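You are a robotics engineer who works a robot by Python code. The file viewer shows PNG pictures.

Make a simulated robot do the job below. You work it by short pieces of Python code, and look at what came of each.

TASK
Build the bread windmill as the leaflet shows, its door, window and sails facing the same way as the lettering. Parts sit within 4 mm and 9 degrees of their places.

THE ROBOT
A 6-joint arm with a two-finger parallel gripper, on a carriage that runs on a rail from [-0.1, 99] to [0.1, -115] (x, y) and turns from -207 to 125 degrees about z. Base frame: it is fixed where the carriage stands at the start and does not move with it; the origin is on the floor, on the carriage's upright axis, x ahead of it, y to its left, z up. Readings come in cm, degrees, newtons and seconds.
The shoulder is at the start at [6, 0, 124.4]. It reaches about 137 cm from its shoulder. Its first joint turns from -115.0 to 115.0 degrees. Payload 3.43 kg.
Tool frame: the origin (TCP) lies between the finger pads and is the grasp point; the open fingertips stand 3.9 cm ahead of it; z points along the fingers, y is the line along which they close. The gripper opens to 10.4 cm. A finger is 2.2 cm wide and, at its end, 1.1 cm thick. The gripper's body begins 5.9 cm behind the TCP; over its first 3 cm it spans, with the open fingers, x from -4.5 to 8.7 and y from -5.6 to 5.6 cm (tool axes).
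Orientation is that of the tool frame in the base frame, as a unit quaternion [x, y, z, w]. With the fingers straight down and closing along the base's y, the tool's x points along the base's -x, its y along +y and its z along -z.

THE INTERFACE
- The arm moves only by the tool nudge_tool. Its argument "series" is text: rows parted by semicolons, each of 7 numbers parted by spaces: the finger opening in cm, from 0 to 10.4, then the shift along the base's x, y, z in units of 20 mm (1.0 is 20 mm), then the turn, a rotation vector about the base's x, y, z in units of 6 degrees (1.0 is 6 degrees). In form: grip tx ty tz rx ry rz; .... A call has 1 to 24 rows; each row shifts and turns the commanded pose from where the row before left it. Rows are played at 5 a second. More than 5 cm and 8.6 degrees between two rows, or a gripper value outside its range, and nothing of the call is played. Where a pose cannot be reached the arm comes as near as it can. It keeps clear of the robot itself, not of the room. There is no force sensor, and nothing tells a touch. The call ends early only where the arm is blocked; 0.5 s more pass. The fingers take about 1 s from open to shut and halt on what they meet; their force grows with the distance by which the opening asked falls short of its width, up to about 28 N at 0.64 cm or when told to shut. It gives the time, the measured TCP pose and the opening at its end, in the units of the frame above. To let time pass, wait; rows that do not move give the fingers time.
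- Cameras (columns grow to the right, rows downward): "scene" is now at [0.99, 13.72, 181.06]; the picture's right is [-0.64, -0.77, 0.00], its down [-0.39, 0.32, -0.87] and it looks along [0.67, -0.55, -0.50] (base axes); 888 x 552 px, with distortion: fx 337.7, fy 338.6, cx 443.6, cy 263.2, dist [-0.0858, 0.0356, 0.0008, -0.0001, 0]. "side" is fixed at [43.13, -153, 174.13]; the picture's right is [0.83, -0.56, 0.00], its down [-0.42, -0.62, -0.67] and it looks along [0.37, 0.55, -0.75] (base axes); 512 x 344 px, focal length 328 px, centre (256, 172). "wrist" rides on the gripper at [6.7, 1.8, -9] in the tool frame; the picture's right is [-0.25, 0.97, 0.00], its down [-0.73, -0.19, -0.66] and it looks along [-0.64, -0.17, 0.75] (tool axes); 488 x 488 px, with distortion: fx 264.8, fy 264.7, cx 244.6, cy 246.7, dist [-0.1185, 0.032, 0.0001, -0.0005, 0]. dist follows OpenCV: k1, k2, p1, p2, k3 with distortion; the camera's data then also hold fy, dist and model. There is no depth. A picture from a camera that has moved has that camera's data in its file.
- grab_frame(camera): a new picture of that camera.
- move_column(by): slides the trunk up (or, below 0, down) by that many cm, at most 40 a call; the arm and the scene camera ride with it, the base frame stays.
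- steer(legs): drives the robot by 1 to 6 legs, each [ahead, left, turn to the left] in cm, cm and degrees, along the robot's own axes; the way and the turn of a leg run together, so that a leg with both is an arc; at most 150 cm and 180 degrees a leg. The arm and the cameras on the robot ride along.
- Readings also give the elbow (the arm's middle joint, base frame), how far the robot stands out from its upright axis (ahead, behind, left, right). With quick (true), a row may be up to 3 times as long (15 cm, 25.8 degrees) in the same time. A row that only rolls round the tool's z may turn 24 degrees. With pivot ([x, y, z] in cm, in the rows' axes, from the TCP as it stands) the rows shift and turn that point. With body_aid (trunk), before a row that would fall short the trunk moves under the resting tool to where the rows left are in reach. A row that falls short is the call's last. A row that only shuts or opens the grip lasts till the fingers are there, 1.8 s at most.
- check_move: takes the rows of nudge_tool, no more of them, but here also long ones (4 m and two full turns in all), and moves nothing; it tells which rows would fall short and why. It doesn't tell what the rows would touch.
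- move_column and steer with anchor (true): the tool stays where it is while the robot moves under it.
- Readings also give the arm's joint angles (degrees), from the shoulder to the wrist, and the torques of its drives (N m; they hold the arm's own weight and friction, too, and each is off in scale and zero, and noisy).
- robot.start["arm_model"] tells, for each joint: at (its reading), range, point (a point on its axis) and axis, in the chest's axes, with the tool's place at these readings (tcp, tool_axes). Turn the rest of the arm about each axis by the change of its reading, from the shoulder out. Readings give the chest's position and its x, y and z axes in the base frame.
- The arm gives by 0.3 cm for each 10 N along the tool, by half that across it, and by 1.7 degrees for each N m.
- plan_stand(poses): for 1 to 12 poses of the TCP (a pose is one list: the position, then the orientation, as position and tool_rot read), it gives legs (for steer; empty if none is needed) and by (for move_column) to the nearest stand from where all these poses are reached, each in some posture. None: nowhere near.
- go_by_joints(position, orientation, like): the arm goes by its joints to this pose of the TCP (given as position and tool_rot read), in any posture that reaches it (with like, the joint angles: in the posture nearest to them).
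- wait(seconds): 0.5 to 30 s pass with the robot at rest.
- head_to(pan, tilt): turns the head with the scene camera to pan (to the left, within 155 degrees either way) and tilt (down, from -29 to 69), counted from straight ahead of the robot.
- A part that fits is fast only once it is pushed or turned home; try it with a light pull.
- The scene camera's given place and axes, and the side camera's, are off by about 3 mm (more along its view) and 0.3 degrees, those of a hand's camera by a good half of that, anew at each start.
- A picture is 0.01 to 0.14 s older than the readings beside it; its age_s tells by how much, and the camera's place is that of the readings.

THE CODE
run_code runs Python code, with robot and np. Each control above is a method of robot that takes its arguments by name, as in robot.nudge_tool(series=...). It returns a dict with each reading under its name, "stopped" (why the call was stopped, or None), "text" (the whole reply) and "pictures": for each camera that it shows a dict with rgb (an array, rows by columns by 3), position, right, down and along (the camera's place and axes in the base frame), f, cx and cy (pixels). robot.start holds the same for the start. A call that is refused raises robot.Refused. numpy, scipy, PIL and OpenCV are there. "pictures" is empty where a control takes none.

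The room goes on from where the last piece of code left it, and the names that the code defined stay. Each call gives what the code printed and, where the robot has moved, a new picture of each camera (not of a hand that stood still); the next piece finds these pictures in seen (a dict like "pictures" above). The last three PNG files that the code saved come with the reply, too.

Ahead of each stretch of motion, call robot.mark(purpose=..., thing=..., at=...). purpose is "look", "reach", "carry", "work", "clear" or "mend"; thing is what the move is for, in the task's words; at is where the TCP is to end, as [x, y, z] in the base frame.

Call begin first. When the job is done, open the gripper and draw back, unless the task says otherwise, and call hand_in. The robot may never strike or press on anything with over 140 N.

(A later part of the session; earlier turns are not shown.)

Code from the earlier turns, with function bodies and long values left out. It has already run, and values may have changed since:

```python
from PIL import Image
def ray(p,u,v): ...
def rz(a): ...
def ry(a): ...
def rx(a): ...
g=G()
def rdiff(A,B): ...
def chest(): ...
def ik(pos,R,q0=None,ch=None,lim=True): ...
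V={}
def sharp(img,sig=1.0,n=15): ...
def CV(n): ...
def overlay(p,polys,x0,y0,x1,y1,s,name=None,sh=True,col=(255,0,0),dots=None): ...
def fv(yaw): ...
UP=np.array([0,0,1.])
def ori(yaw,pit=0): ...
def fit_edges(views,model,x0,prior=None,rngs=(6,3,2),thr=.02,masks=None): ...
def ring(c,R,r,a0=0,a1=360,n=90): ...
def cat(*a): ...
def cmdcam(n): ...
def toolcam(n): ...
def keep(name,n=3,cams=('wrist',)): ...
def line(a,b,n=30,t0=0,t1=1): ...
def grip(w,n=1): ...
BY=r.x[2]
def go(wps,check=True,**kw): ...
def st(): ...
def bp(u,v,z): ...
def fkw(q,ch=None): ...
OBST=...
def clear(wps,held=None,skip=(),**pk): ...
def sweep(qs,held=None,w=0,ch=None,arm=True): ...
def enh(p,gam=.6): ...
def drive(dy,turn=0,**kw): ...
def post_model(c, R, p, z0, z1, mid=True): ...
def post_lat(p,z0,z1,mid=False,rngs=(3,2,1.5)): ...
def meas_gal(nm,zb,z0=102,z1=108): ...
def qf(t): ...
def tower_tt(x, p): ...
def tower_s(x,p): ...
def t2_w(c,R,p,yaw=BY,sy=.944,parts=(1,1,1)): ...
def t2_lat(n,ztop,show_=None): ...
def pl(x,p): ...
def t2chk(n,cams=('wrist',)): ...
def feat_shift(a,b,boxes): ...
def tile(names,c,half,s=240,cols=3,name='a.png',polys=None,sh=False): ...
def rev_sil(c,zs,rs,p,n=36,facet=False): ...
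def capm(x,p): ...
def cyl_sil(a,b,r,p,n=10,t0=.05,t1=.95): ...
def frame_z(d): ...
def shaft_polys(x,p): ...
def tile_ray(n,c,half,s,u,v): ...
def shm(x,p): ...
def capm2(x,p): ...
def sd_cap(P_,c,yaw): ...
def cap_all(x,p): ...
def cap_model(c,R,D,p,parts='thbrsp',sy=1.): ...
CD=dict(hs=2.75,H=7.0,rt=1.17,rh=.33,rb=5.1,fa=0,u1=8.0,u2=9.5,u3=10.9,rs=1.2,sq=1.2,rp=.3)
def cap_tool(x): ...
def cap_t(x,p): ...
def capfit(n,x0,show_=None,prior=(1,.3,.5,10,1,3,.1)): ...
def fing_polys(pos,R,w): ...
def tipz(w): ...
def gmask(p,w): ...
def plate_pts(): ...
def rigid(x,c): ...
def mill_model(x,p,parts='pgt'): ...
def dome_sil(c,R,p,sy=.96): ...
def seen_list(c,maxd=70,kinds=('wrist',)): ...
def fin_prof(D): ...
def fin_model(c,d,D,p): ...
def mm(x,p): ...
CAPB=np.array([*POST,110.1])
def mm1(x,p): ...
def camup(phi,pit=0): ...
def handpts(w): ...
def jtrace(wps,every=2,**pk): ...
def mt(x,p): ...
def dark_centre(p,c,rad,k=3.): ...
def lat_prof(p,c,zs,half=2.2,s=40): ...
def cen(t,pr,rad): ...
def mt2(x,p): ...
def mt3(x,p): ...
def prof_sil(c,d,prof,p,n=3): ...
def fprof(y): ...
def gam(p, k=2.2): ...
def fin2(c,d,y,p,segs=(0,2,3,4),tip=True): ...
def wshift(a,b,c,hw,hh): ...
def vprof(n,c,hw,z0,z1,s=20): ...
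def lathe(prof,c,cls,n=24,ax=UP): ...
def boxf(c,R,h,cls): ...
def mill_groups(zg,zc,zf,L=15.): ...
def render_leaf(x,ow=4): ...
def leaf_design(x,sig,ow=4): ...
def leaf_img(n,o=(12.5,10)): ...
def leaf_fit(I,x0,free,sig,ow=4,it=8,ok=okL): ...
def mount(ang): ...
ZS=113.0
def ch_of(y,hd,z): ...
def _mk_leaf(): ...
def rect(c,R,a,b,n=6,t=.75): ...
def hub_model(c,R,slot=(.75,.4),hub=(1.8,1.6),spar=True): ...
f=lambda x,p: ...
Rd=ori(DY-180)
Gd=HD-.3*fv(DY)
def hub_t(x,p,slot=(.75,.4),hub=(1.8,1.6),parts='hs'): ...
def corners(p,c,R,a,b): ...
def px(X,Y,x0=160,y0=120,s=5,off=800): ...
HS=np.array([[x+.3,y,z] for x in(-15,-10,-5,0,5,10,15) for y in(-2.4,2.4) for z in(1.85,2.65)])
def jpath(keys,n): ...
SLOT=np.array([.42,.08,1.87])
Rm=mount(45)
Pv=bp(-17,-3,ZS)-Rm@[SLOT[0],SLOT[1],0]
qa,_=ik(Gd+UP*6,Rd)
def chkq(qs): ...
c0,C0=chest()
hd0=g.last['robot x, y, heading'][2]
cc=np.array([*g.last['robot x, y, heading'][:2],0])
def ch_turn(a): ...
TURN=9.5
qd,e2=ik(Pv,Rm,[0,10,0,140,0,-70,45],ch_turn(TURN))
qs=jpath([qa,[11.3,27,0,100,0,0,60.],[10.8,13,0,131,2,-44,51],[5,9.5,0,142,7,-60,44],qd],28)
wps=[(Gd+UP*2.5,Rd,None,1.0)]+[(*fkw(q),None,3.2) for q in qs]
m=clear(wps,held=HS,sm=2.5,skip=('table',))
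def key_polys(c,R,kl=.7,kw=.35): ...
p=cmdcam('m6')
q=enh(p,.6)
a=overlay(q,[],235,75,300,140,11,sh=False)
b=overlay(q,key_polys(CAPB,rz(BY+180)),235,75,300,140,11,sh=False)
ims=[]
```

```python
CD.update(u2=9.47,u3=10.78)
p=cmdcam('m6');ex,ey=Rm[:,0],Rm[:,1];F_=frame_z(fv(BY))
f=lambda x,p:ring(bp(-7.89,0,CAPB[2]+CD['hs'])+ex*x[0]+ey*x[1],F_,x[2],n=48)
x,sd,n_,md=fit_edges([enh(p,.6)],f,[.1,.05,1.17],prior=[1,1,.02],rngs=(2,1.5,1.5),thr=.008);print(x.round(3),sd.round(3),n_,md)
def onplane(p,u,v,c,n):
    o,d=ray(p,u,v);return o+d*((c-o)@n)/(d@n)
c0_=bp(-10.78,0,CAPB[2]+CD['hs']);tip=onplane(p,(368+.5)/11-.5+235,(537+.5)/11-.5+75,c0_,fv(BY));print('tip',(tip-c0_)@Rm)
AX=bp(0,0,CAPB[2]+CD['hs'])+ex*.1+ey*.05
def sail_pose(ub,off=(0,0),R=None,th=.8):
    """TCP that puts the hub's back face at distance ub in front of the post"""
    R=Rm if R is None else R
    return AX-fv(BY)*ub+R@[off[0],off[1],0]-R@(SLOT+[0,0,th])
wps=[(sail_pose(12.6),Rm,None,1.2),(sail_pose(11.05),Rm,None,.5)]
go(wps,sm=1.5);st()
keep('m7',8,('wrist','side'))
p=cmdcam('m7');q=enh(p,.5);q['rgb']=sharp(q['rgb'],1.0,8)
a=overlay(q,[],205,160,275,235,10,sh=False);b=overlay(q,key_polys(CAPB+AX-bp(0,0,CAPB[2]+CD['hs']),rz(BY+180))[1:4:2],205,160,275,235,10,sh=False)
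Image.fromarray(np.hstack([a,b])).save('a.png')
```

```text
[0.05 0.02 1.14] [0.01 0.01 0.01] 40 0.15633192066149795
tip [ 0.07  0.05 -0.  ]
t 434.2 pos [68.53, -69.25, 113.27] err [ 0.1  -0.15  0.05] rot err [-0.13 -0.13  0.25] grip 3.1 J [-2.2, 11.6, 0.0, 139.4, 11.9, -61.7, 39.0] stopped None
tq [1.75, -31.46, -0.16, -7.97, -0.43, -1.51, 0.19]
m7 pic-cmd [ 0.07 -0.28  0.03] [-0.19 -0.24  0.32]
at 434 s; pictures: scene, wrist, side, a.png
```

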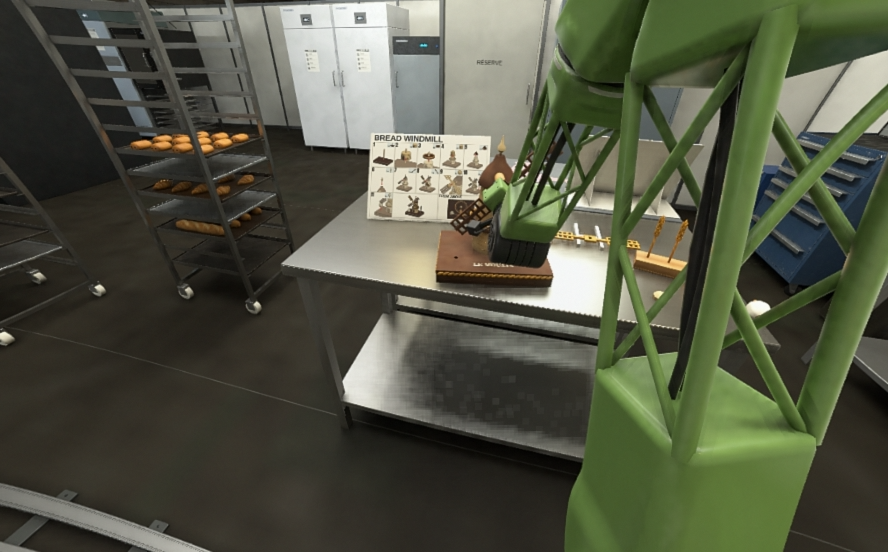

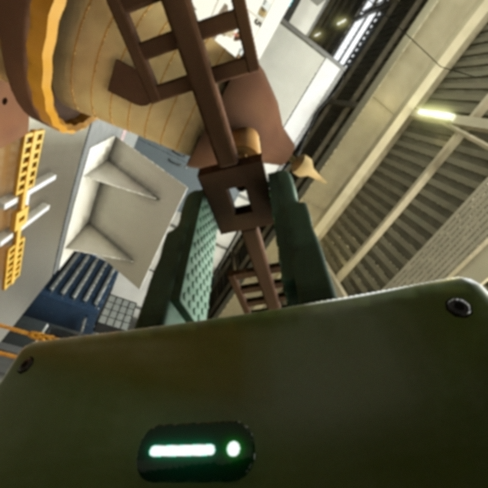

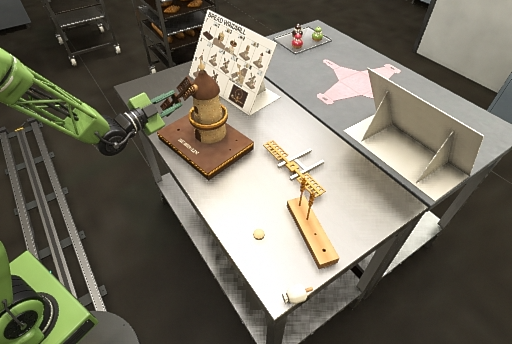

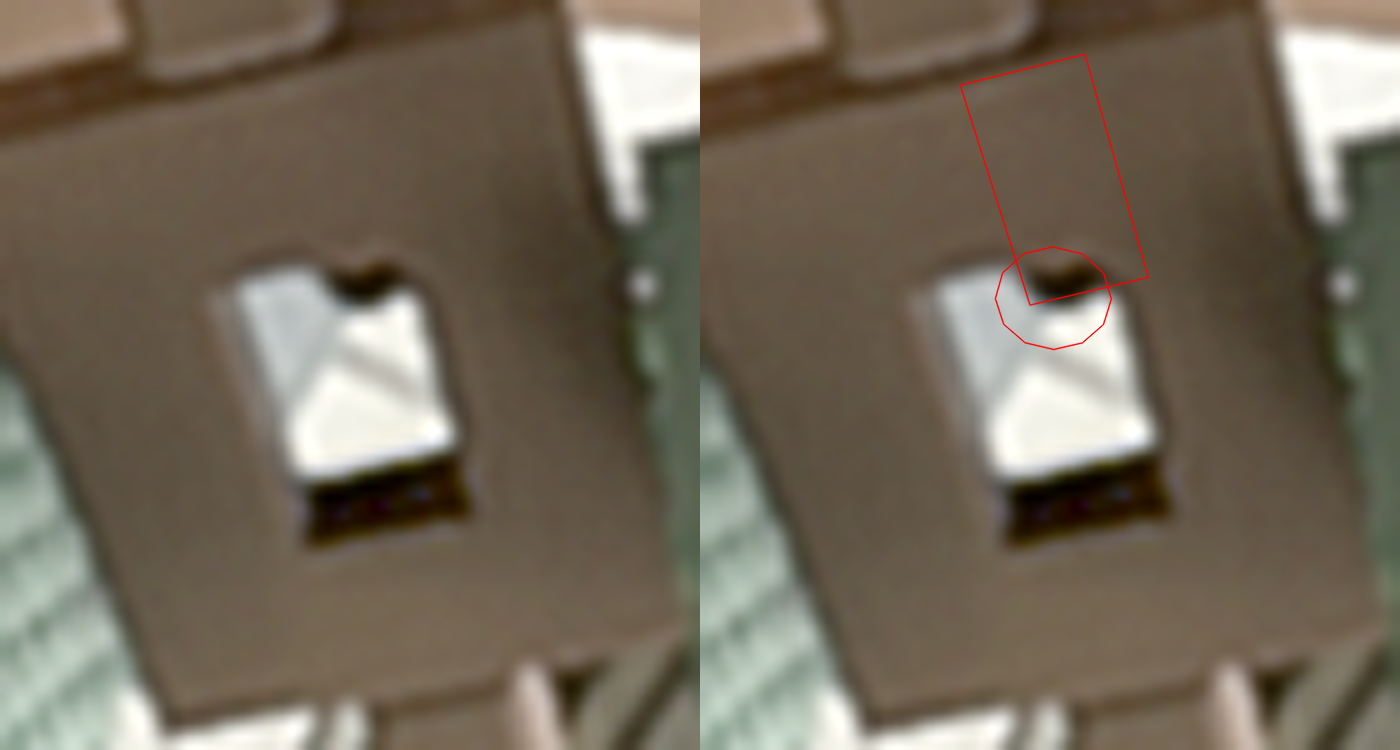

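```python
AX=AX+ex*.13+ey*.1
go([(sail_pose(10.8),Rm,None,.3),(sail_pose(9.75),Rm,None,.35)],sm=1);st()
keep('m8',8,('wrist','side'))
def show_slot(n,name='a.png',box=(205,160,275,235)):
    p=cmdcam(n);q=enh(p,.45);q['rgb']=sharp(q['rgb'],1.0,6);t=toolcam(n);t['rgb']=q['rgb']
    a=overlay(q,[],*box,10,sh=False);b=overlay(q,key_polys(CAPB+AX-bp(0,0,CAPB[2]+CD['hs']),rz(BY+180))[1:4:2],*box,10,sh=False)
    Image.fromarray(np.hstack([a,b])).save(name)
show_slot('m8')
print(feat_shift('m7','m8',[(140,20,215,100)]))
```

```text
t 435.7 pos [69.76, -68.85, 113.22] err [ 0.08 -0.15  0.02] rot err [-0.13 -0.13  0.25] grip 3.1 J [-2.1, 12.4, 0.0, 138.1, 11.9, -61.2, 38.9] stopped None
tq [2.14, -32.73, 0.18, -8.88, -0.49, -1.57, 0.14]
m8 pic-cmd [ 0.   -0.26  0.09] [-0.3  -0.31  0.31]
[array([-0.05,  0.  ])]
at 436 s; pictures: scene, wrist, side, a.png
```

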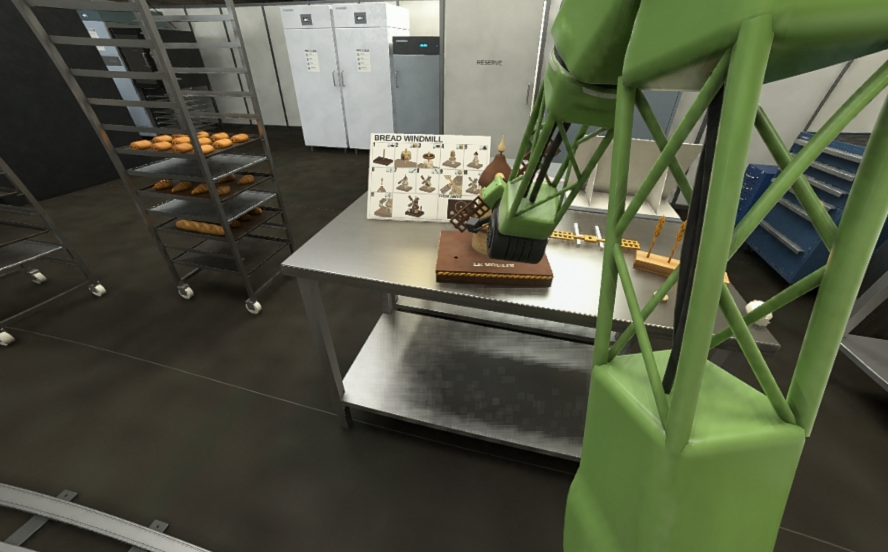

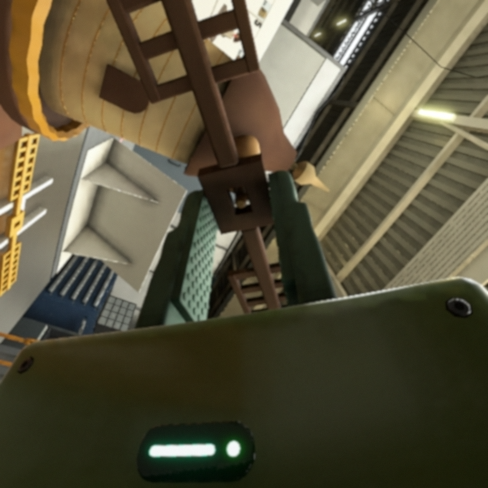

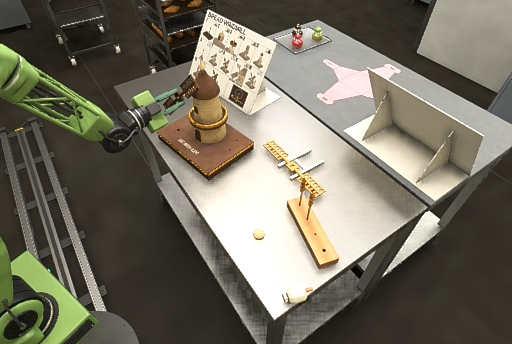

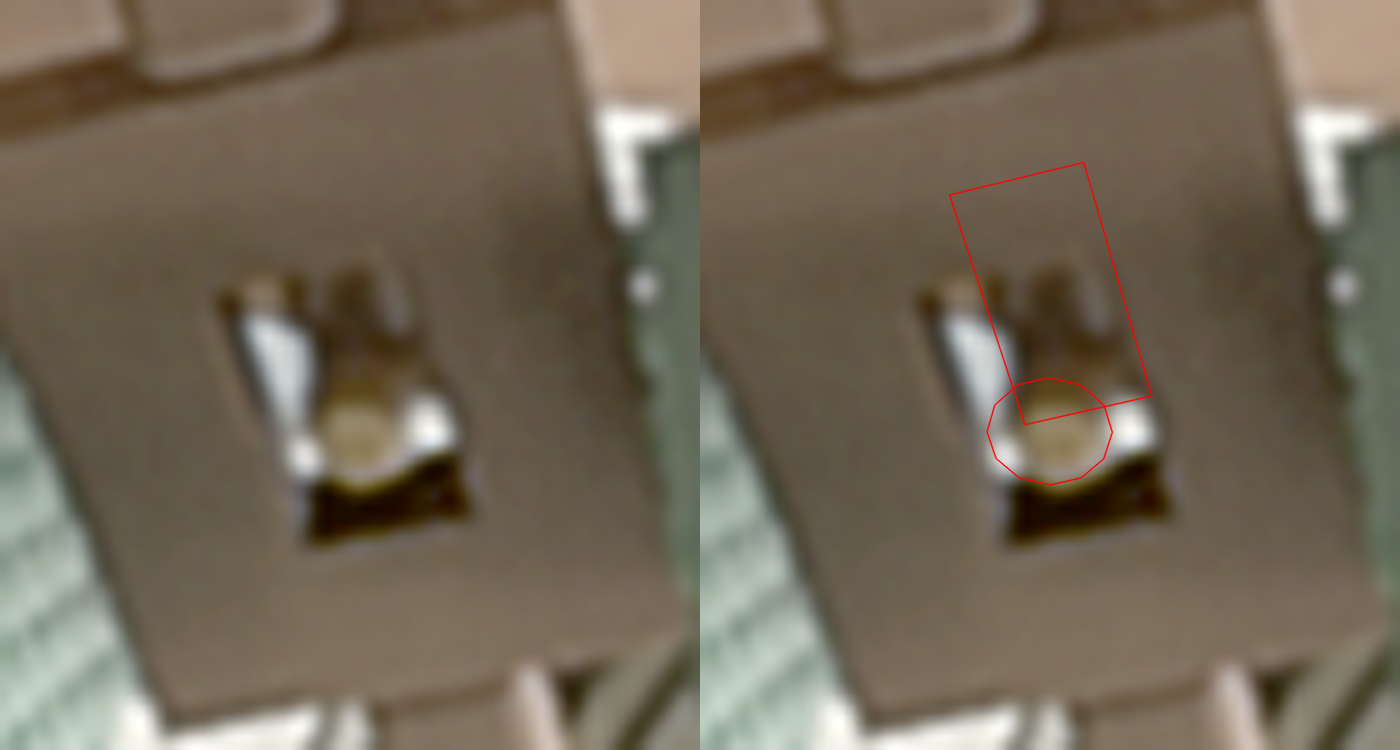

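```python
AX=AX-ex*.03+ey*.05
go([(sail_pose(9.65),Rm,None,.2),(sail_pose(9.05),Rm,None,.2)],sm=1);st()
keep('m9',6,('wrist','side','scene'));show_slot('m9')
print(feat_shift('m8','m9',[(140,20,215,100),(200,160,235,200)]))
for k,c_,hw,hh in(('finial',bp(0,0,119.5),1.5,2.5),):
    print(k,wshift('m8_side','m9_side',c_,hw,hh).round(2))
```

```text
t 436.8 pos [70.43, -68.64, 113.29] err [ 0.07 -0.09  0.04] rot err [-0.13 -0.13  0.25] grip 3.1 J [-2.1, 12.8, 0.0, 137.2, 11.9, -60.7, 38.9] stopped None
tq [2.56, -33.23, 0.26, -8.79, -0.56, -1.66, 0.07]
m9 pic-cmd [ 0.09 -0.17 -0.07] [-0.21 -0.27  0.39]
[array([0.28, 0.05]), array([0.13, 0.27])]
finial [ 0.01 -0.03]
at 437 s; pictures: scene, wrist, side, a.png
```

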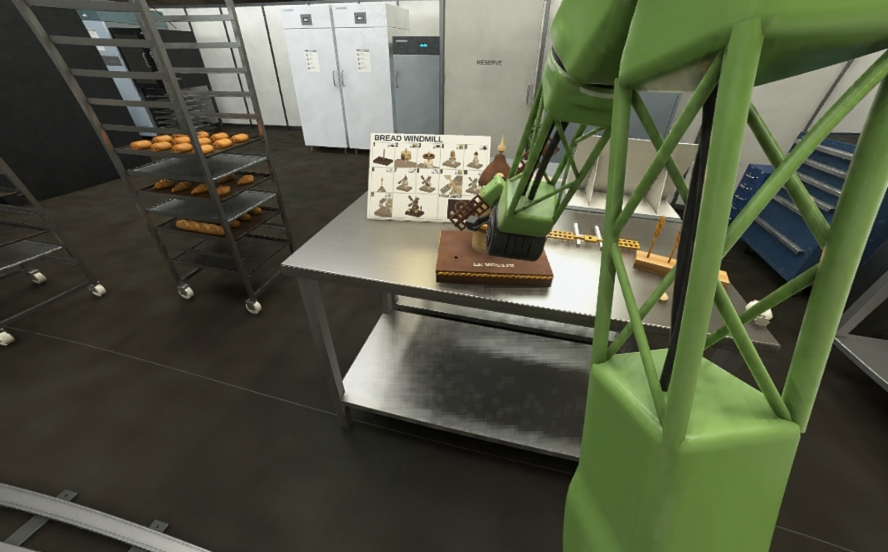

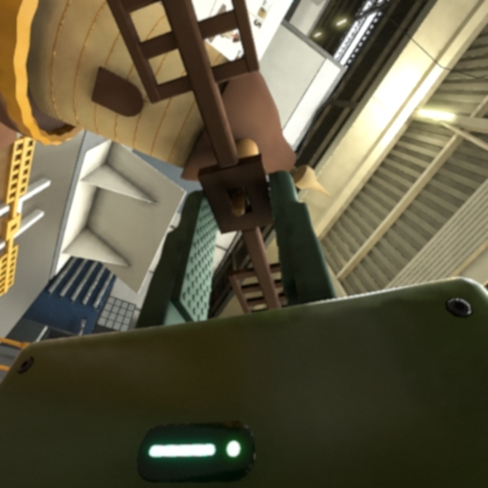

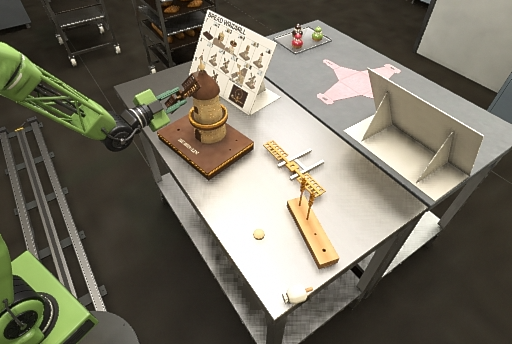

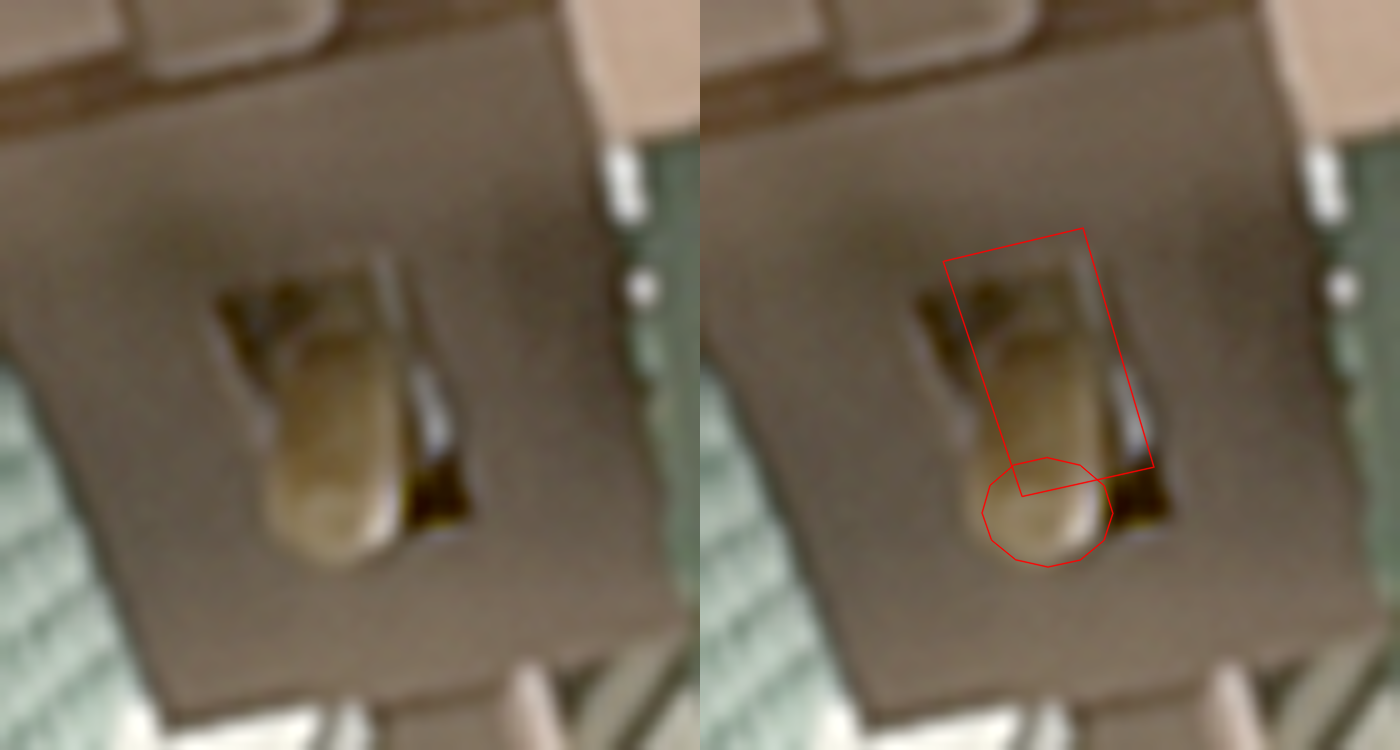

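```python
AX=AX-ey*.03
robot.mark(purpose='work',thing='dark sail',at=sail_pose(7.87).round(2).tolist())
go([(sail_pose(7.87),Rm,None,.3)],sm=1);st()
keep('m10',6,('wrist','side','scene'));show_slot('m10',box=(205,170,275,245))
print(feat_shift('m8','m10',[(140,20,215,100),(200,160,235,200)]))
print(wshift('m8_side','m10_side',bp(0,0,119.5),1.5,2.5).round(2))
```

```text
t 438.0 pos [71.48, -68.46, 113.24] err [-0.04 -0.11  0.01] rot err [-0.13 -0.13  0.25] grip 3.1 J [-1.7, 13.5, 0.0, 136.1, 11.5, -60.3, 38.9] stopped None
tq [2.13, -32.77, -0.49, -9.38, -0.45, -1.63, 0.14]
m10 pic-cmd [ 0.06 -0.16  0.12] [-0.15 -0.35  0.32]
[array([-0.25, -0.04]), array([-0.39,  0.66])]
[ 0.01 -0.03]
at 438 s; pictures: scene, wrist, side, a.png
```

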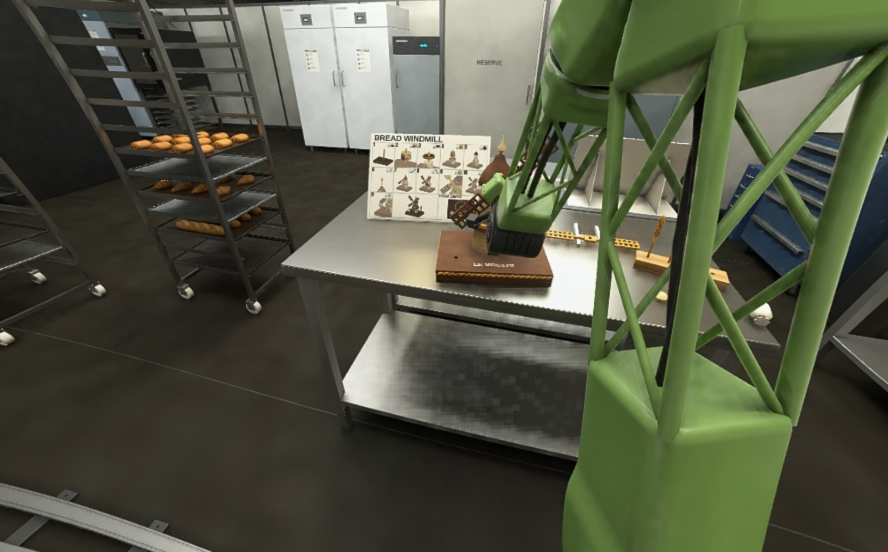

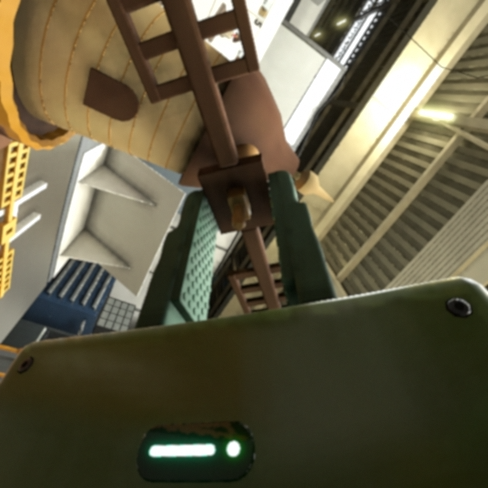

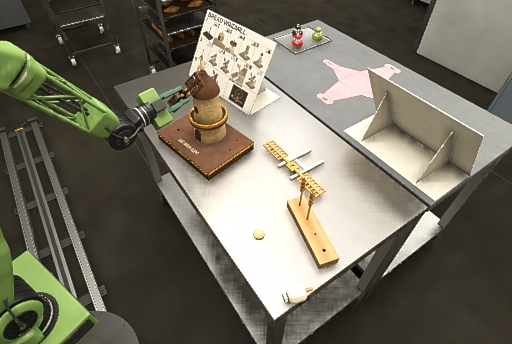

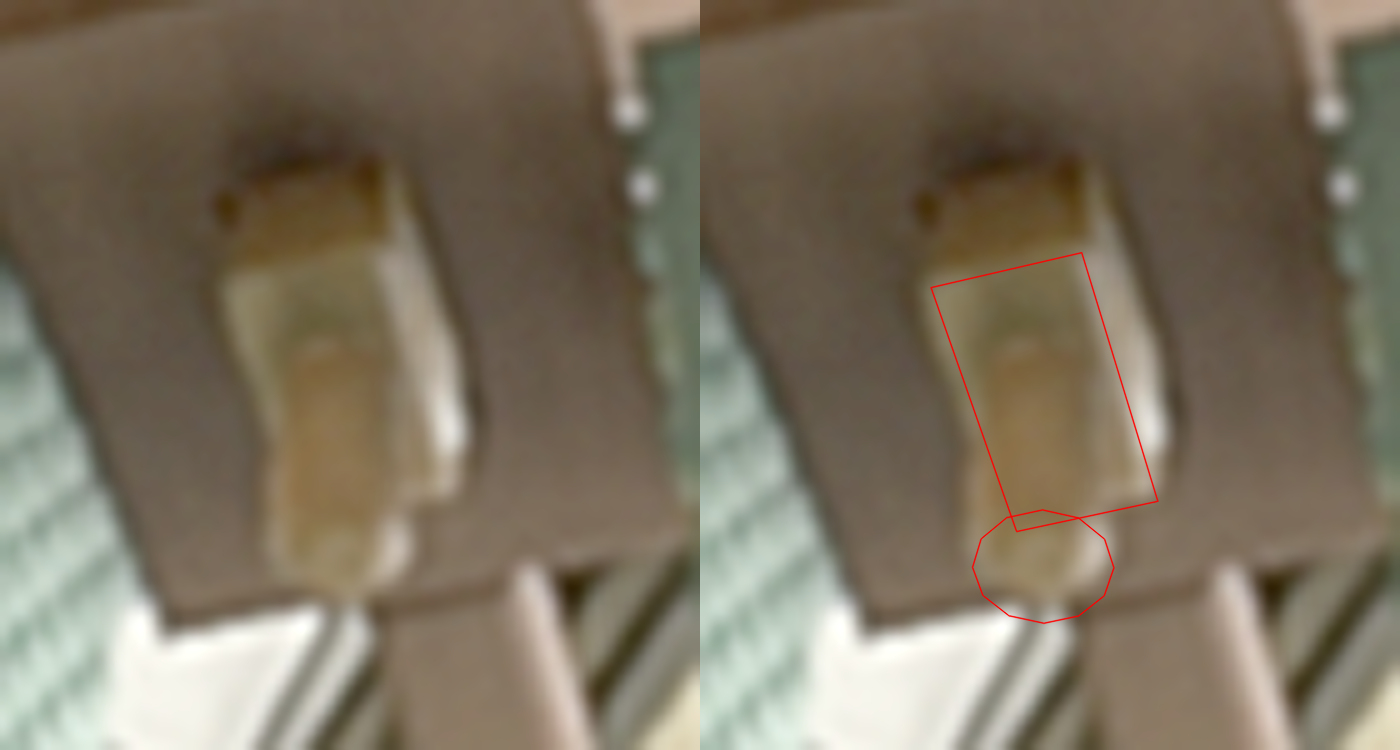

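```python
go([(sail_pose(7.75),Rm,None,.2)],sm=0.5);st();keep('m11',3)
print(feat_shift('m10','m11',[(140,20,215,100),(225,190,255,232)]))
robot.mark(purpose='clear',thing='dark sail',at=sail_pose(13.2).round(2).tolist())
grip(4.2,1);keep('m12',3)
print(feat_shift('m11','m12',[(140,20,215,100),(225,190,255,232)]))
go([(sail_pose(13.2),Rm,4.2,1.6)],sm=1.5);st()
keep('m13',6,('wrist','side','scene'))
tile(['m13_scene','m13_side'],bp(-7,0,ZS-3),20,s=700,cols=2,name='a.png')
```

```text
t 438.3 pos [71.48, -68.46, 113.24] err [-0.16 -0.13  0.01] rot err [-0.12 -0.19  0.4 ] grip 3.1 J [-1.8, 13.5, 0.0, 136.1, 11.6, -60.3, 38.9] stopped None
tq [1.14, -33.63, 0.37, -8.8, -0.32, -1.52, -0.02]
m11 pic-cmd [-0.07 -0.19  0.13] [-0.14 -0.37  0.3 ]
[array([ 0.05, -0.02]), array([-0.17, -0.29])]
t 438.9 pos [71.54, -68.46, 113.2] err [-0.1  -0.13 -0.03] rot err [-0.23 -0.19  0.14] grip 4.14 J [-1.7, 13.7, 0.0, 136.1, 11.5, -60.4, 38.9] stopped None
m12 pic-cmd [ 0.05 -0.12 -0.18] [-0.27 -0.35  0.3 ]
[array([ 2.93, -1.61]), array([1.82, 1.2 ])]
t 440.3 pos [66.32, -69.47, 113.17] err [ 0.03 -0.12 -0.06] rot err [-0.23 -0.19  0.14] grip 4.14 J [-3.0, 10.3, 0.0, 141.7, 12.6, -62.8, 38.8] stopped None
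tq [2.01, -28.66, 0.18, -8.36, -0.35, -1.45, 0.08]
m13 pic-cmd [ 0.04 -0.26  0.05] [-0.17 -0.29  0.27]
at 440 s; pictures: scene, wrist, side, a.png
```

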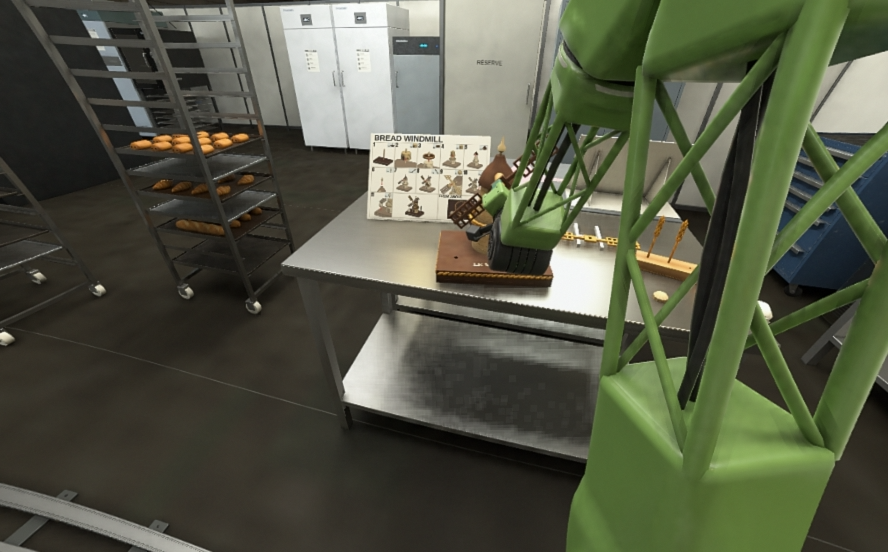

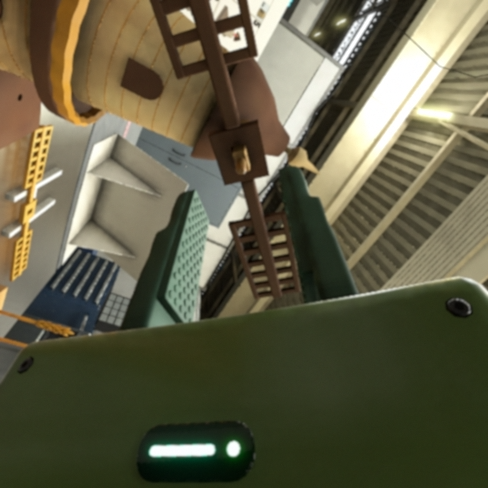

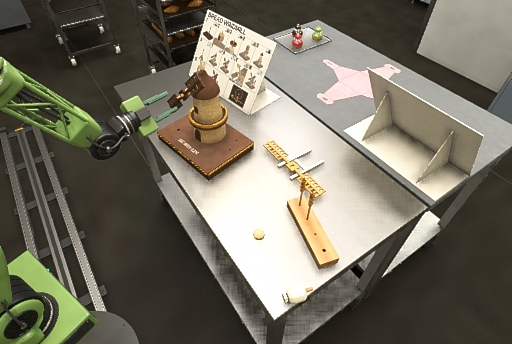

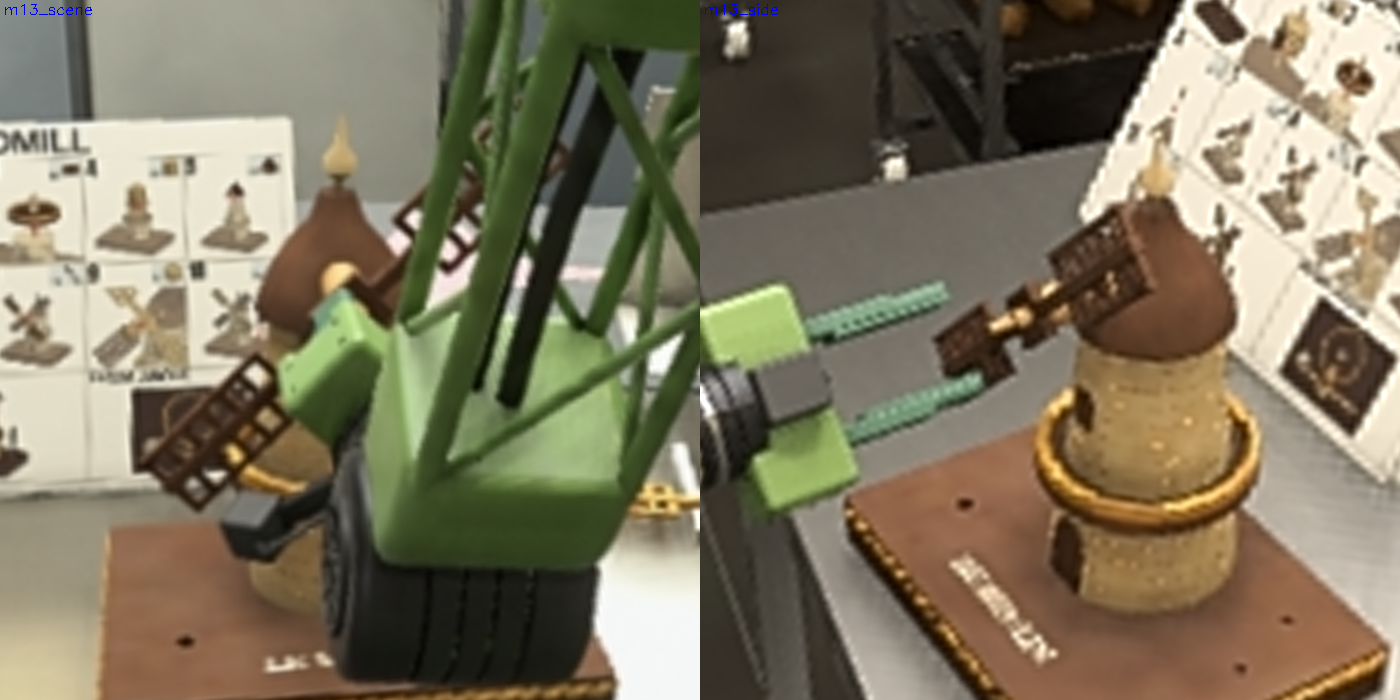

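```python
def sail_model(c,R,slot=None):
    """c: centre of the hub's front face; R: x along the sail, z into the hub"""
    L=[rect(c,R,1.8,1.55,n=8)]
    for s in(-1,1):
        for e in(-1,1):
            L.append(line(c+R@[e*2.3,s*.5,.3],c+R@[e*4.7,s*.5,.3],6));L.append(line(c+R@[e*5.6,s*2.33,.35],c+R@[e*14.4,s*2.33,.35],14))
    return cat(*L)
p=cmdcam('m13');m=gmask(None,4.14)
c0_=AX-fv(BY)*8.69
f=lambda x,p:sail_model(c0_+Rm@x[:3],Rm@rz(x[3])@ry(x[4])@rx(x[5]))
x,sd,n_,md=fit_edges([enh(p,.6)],f,[0,0,0,2,0,0],prior=[.5,.5,.5,5,5,3],rngs=(5,3,2,1.5),masks=[m],thr=.01);print(x.round(2),sd.round(2),n_,md)
overlay(enh(p,.6),[a[None] for a in f(x,p)[0]],130,0,330,310,3,'a.png',sh=False)
def sd_box_at(P_,c,R,h):
    q=np.abs((P_-c)@R)-h;return np.linalg.norm(np.maximum(q,0),axis=1)+np.minimum(q.max(1),0)
OBST['dsail']=lambda P_:sd_box_at(P_,bp(-8.3,0,113.0),mount(47),np.array([15,2.6,.7]))
p=cmdcam('m1');f2=lambda x,p:hub_model(np.array([x[0],x[1],x[2]]),rz(x[3]),(.42,.75),(1.8,1.58))
vs=[cmdcam('m1'),CV('j14'),CV('i9'),CV('w8'),CV('m5')]
x,sd,n_,md=fit_edges(vs,f2,[97.7,-95.9,90.06,90],prior=[1,1,1,5],rngs=(3,2,1.5));print(x.round(2),sd.round(2),n_,md);HG=x[:3].copy();GY=x[3]
```

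```text
[ 0.31 -0.01 -0.27  0.41 -2.63 -1.77] [0.02 0.01 0.05 0.1  0.4  0.68] 65 0.13665057611664233
[ 97.76 -95.88  90.13  89.39] [0.01 0.01 0.01 0.13] 285 0.3186399398881687
at 440 s; pictures: a.png
```

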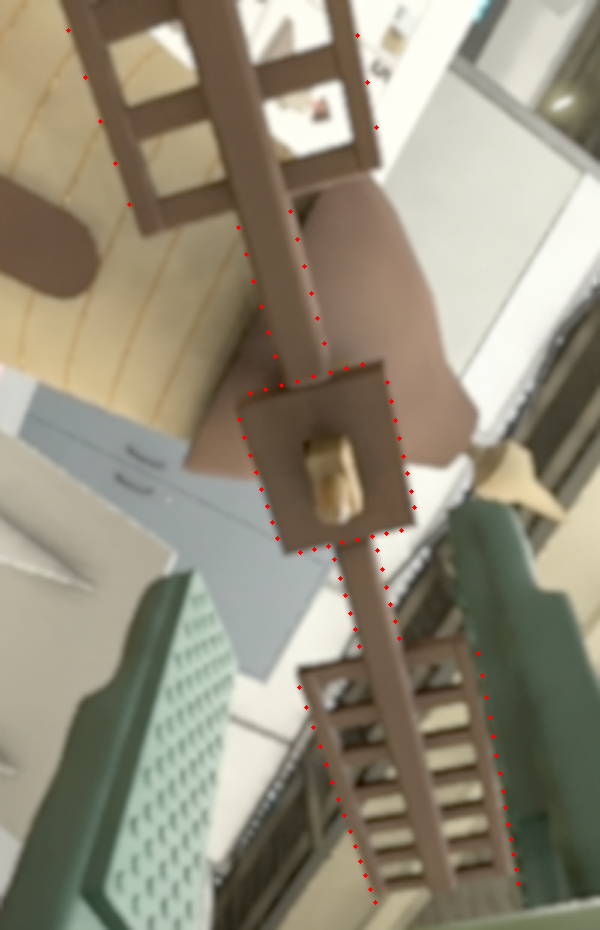

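```python
Rg=ori(GY-180);Gg=HG-.3*fv(GY);Gg[2]=92.15
c0,C0=chest();hd0=g.last['robot x, y, heading'][2];cc=np.array([*g.last['robot x, y, heading'][:2],0])
q0,_=ik(g.pos,g.R);TB=-12.5
sweep([q0]*6,None,4.2,[ch_turn(a) for a in np.linspace(0,TB,6)])
robot.mark(purpose='reach',thing='golden sail',at=Gg.round(2).tolist())
drive(0,TB)
q0,_=ik(g.pos,g.R);qh,e=ik(Gg+UP*6,Rg,[9,43,0,78,0,59,87]);print(q0.round(),qh.round(),e)
qs=jpath([q0,[8,13,0,133,1,-42,50],[9.5,24,0,108,0,0,64.],qh],22)
sweep(qs,None,4.2)
wps=[(*fkw(q),4.2,3.5) for q in qs[1:-1]]+[(Gg+UP*6,Rg,4.1,3),(Gg+UP*2.6,Rg,4.0,1.5)]
m=clear(wps,sm=2.5,w=8);assert m>2.5
go(wps,sm=2.5,w=8);st();keep('n1',4,('wrist','scene','side'))
p=cmdcam('n1')
x,sd,n_,md=fit_edges([p],f2,[*HG,GY],prior=[1,1,.1,5],rngs=(4,3,2,1.5),masks=[gmask(None,4.0)]);print(x.round(2),sd.round(2),n_,md);xn1=x
overlay(p,[a[None] for a in f2(x,p)[0]],130,90,330,290,5,'a.png',sh=False)
```

```text
{'post': (12.2, 1), 't1': (13.4, 0), 't2': (8.1, 0), 'cap': (2.1, 1), 'gallery': (10.8, 0), 'finial': (11.9, 1), 'dsail': (3.1, 3)}
drive [0.16, -91.33, 6.8] [69.64, -84.24, 113.19] None 4.14 
[ -3.  10.   0. 142.  13. -63.  39.] [10. 40.  0. 74.  0. 66. 87.] 2.589138542389416e-07
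{'table': (7.4, 20), 'base': (14.7, 5), 't2': (13.3, 0), 'ears': (10.2, 15), 'holder': (11.6, 20), 'cap': (11.5, 0), 'gallery': (14.0, 9), 'dsail': (5.6, 12)}
20 rows; clearance {'table': (4.13, 5.0), 'dsail': (5.86, 0.0)}
t 446.1 pos [97.53, -96.15, 94.74] err [-0.22  0.03 -0.01] rot err [ 0.16 -0.    0.28] grip 4.08 J [10.1, 41.0, 0.0, 76.8, 0.3, 62.1, 86.9] stopped None
tq [1.59, -67.48, -0.31, -11.19, -0.29, 0.01, 0.01]
n1 pic-cmd [-0.27 -0.04 -0.04] [ 0.15 -0.26  0.36]
[ 97.99 -95.71  90.25  89.33] [0.01 0.02 0.05 0.12] 69 0.22742790432705956
at 446 s; pictures: scene, wrist, side, a.png
```

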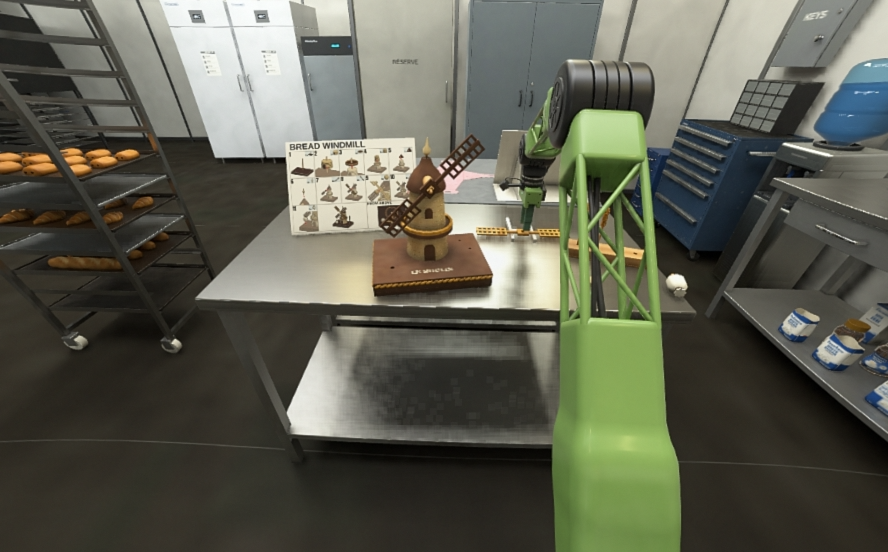

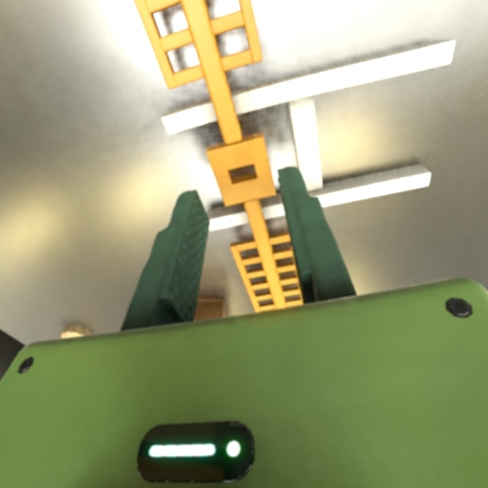

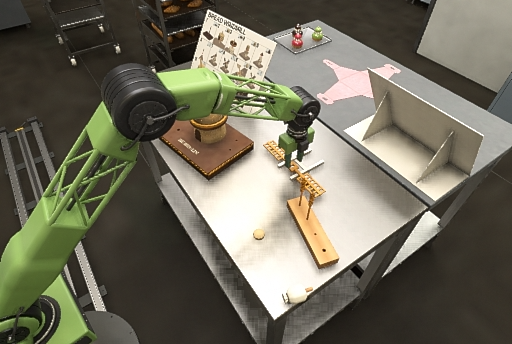

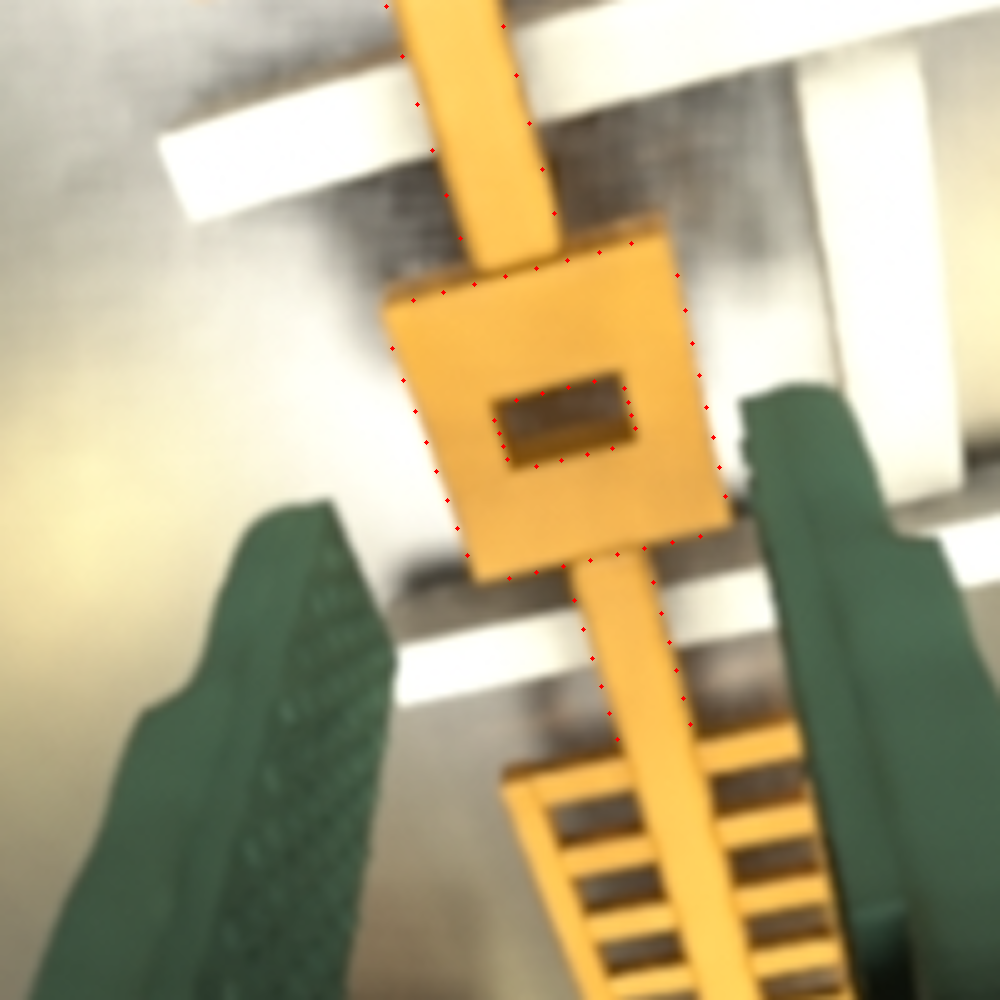

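```python
HGc=np.array([97.95,-95.8,90.15]);Rg=ori(89.3-180);Gg=HGc-.3*fv(89.3);Gg[2]=92.15
go([(Gg+UP*1.0,Rg,4.0,1.0),(Gg,Rg,4.0,.5)],sm=1);st();keep('n2',4)
def hub_corners(n,guess,slot):
    p=enh(toolcam(n),.6);m=gmask(None,V[n]['w']) if V[n]['w']>3.5 else None
    def f(x,p):
        c=x[:3];R=rz(x[3]);return cat(line(c+R@[1.78,-1.3,0],c+R@[1.78,-.7,0],4),line(c+R@[1.78,1.3,0],c+R@[1.78,.7,0],4),line(c+R@[-1.78,-1.3,0],c+R@[-1.78,1.1,0],10),line(c+R@[1.5,-x[4],0],c+R@[-1.5,-x[4],0],10),line(c+R@[1.5,x[4],0],c+R@[.3,x[4],0],5),rect(c,R,slot[0],slot[1]*x[4]/1.55,n=5,t=.6))
    x,sd,n_,md=fit_edges([p],f,[*guess,0,1.55],prior=[.5,.5,.5,3,.01 if V[n]['w']>3.5 else .1],rngs=(2.5,1.5,1.2),thr=.008);print(n,x.round(2),sd.round(2),n_,round(md,2))
    return x,overlay(p,[a[None] for a in f(x,p)[0]],180,140,300,250,6,sh=False)
xa,a=hub_corners('m3',[.42,.02,1.87],(.75,.44));xb,b=hub_corners('n2',[.3,.05,2.0],(.44,.75))
Image.fromarray(np.hstack([a,b])).save('a.png')
```

```text
t 447.3 pos [97.8, -96.22, 92.26] err [-0.15 -0.12  0.11] rot err [ 0.32 -0.16 -0.11] grip 4.08 J [10.1, 42.1, 0.0, 77.9, 0.3, 59.9, 87.4] stopped None
tq [2.38, -70.15, -0.1, -10.9, -0.36, 0.0, 0.09]
n2 pic-cmd [-0.31 -0.04  0.09] [ 0.23 -0.24 -0.09]
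m3 [ 0.39  0.    1.99 -0.2   1.59] [0.02 0.01 0.03 0.27 0.01] 48 0.16
n2 [ 0.51  0.    1.95 -0.31  1.59] [0.02 0.01 0.03 0.23 0.01] 50 0.13
at 447 s; pictures: scene, wrist, side, a.png
```

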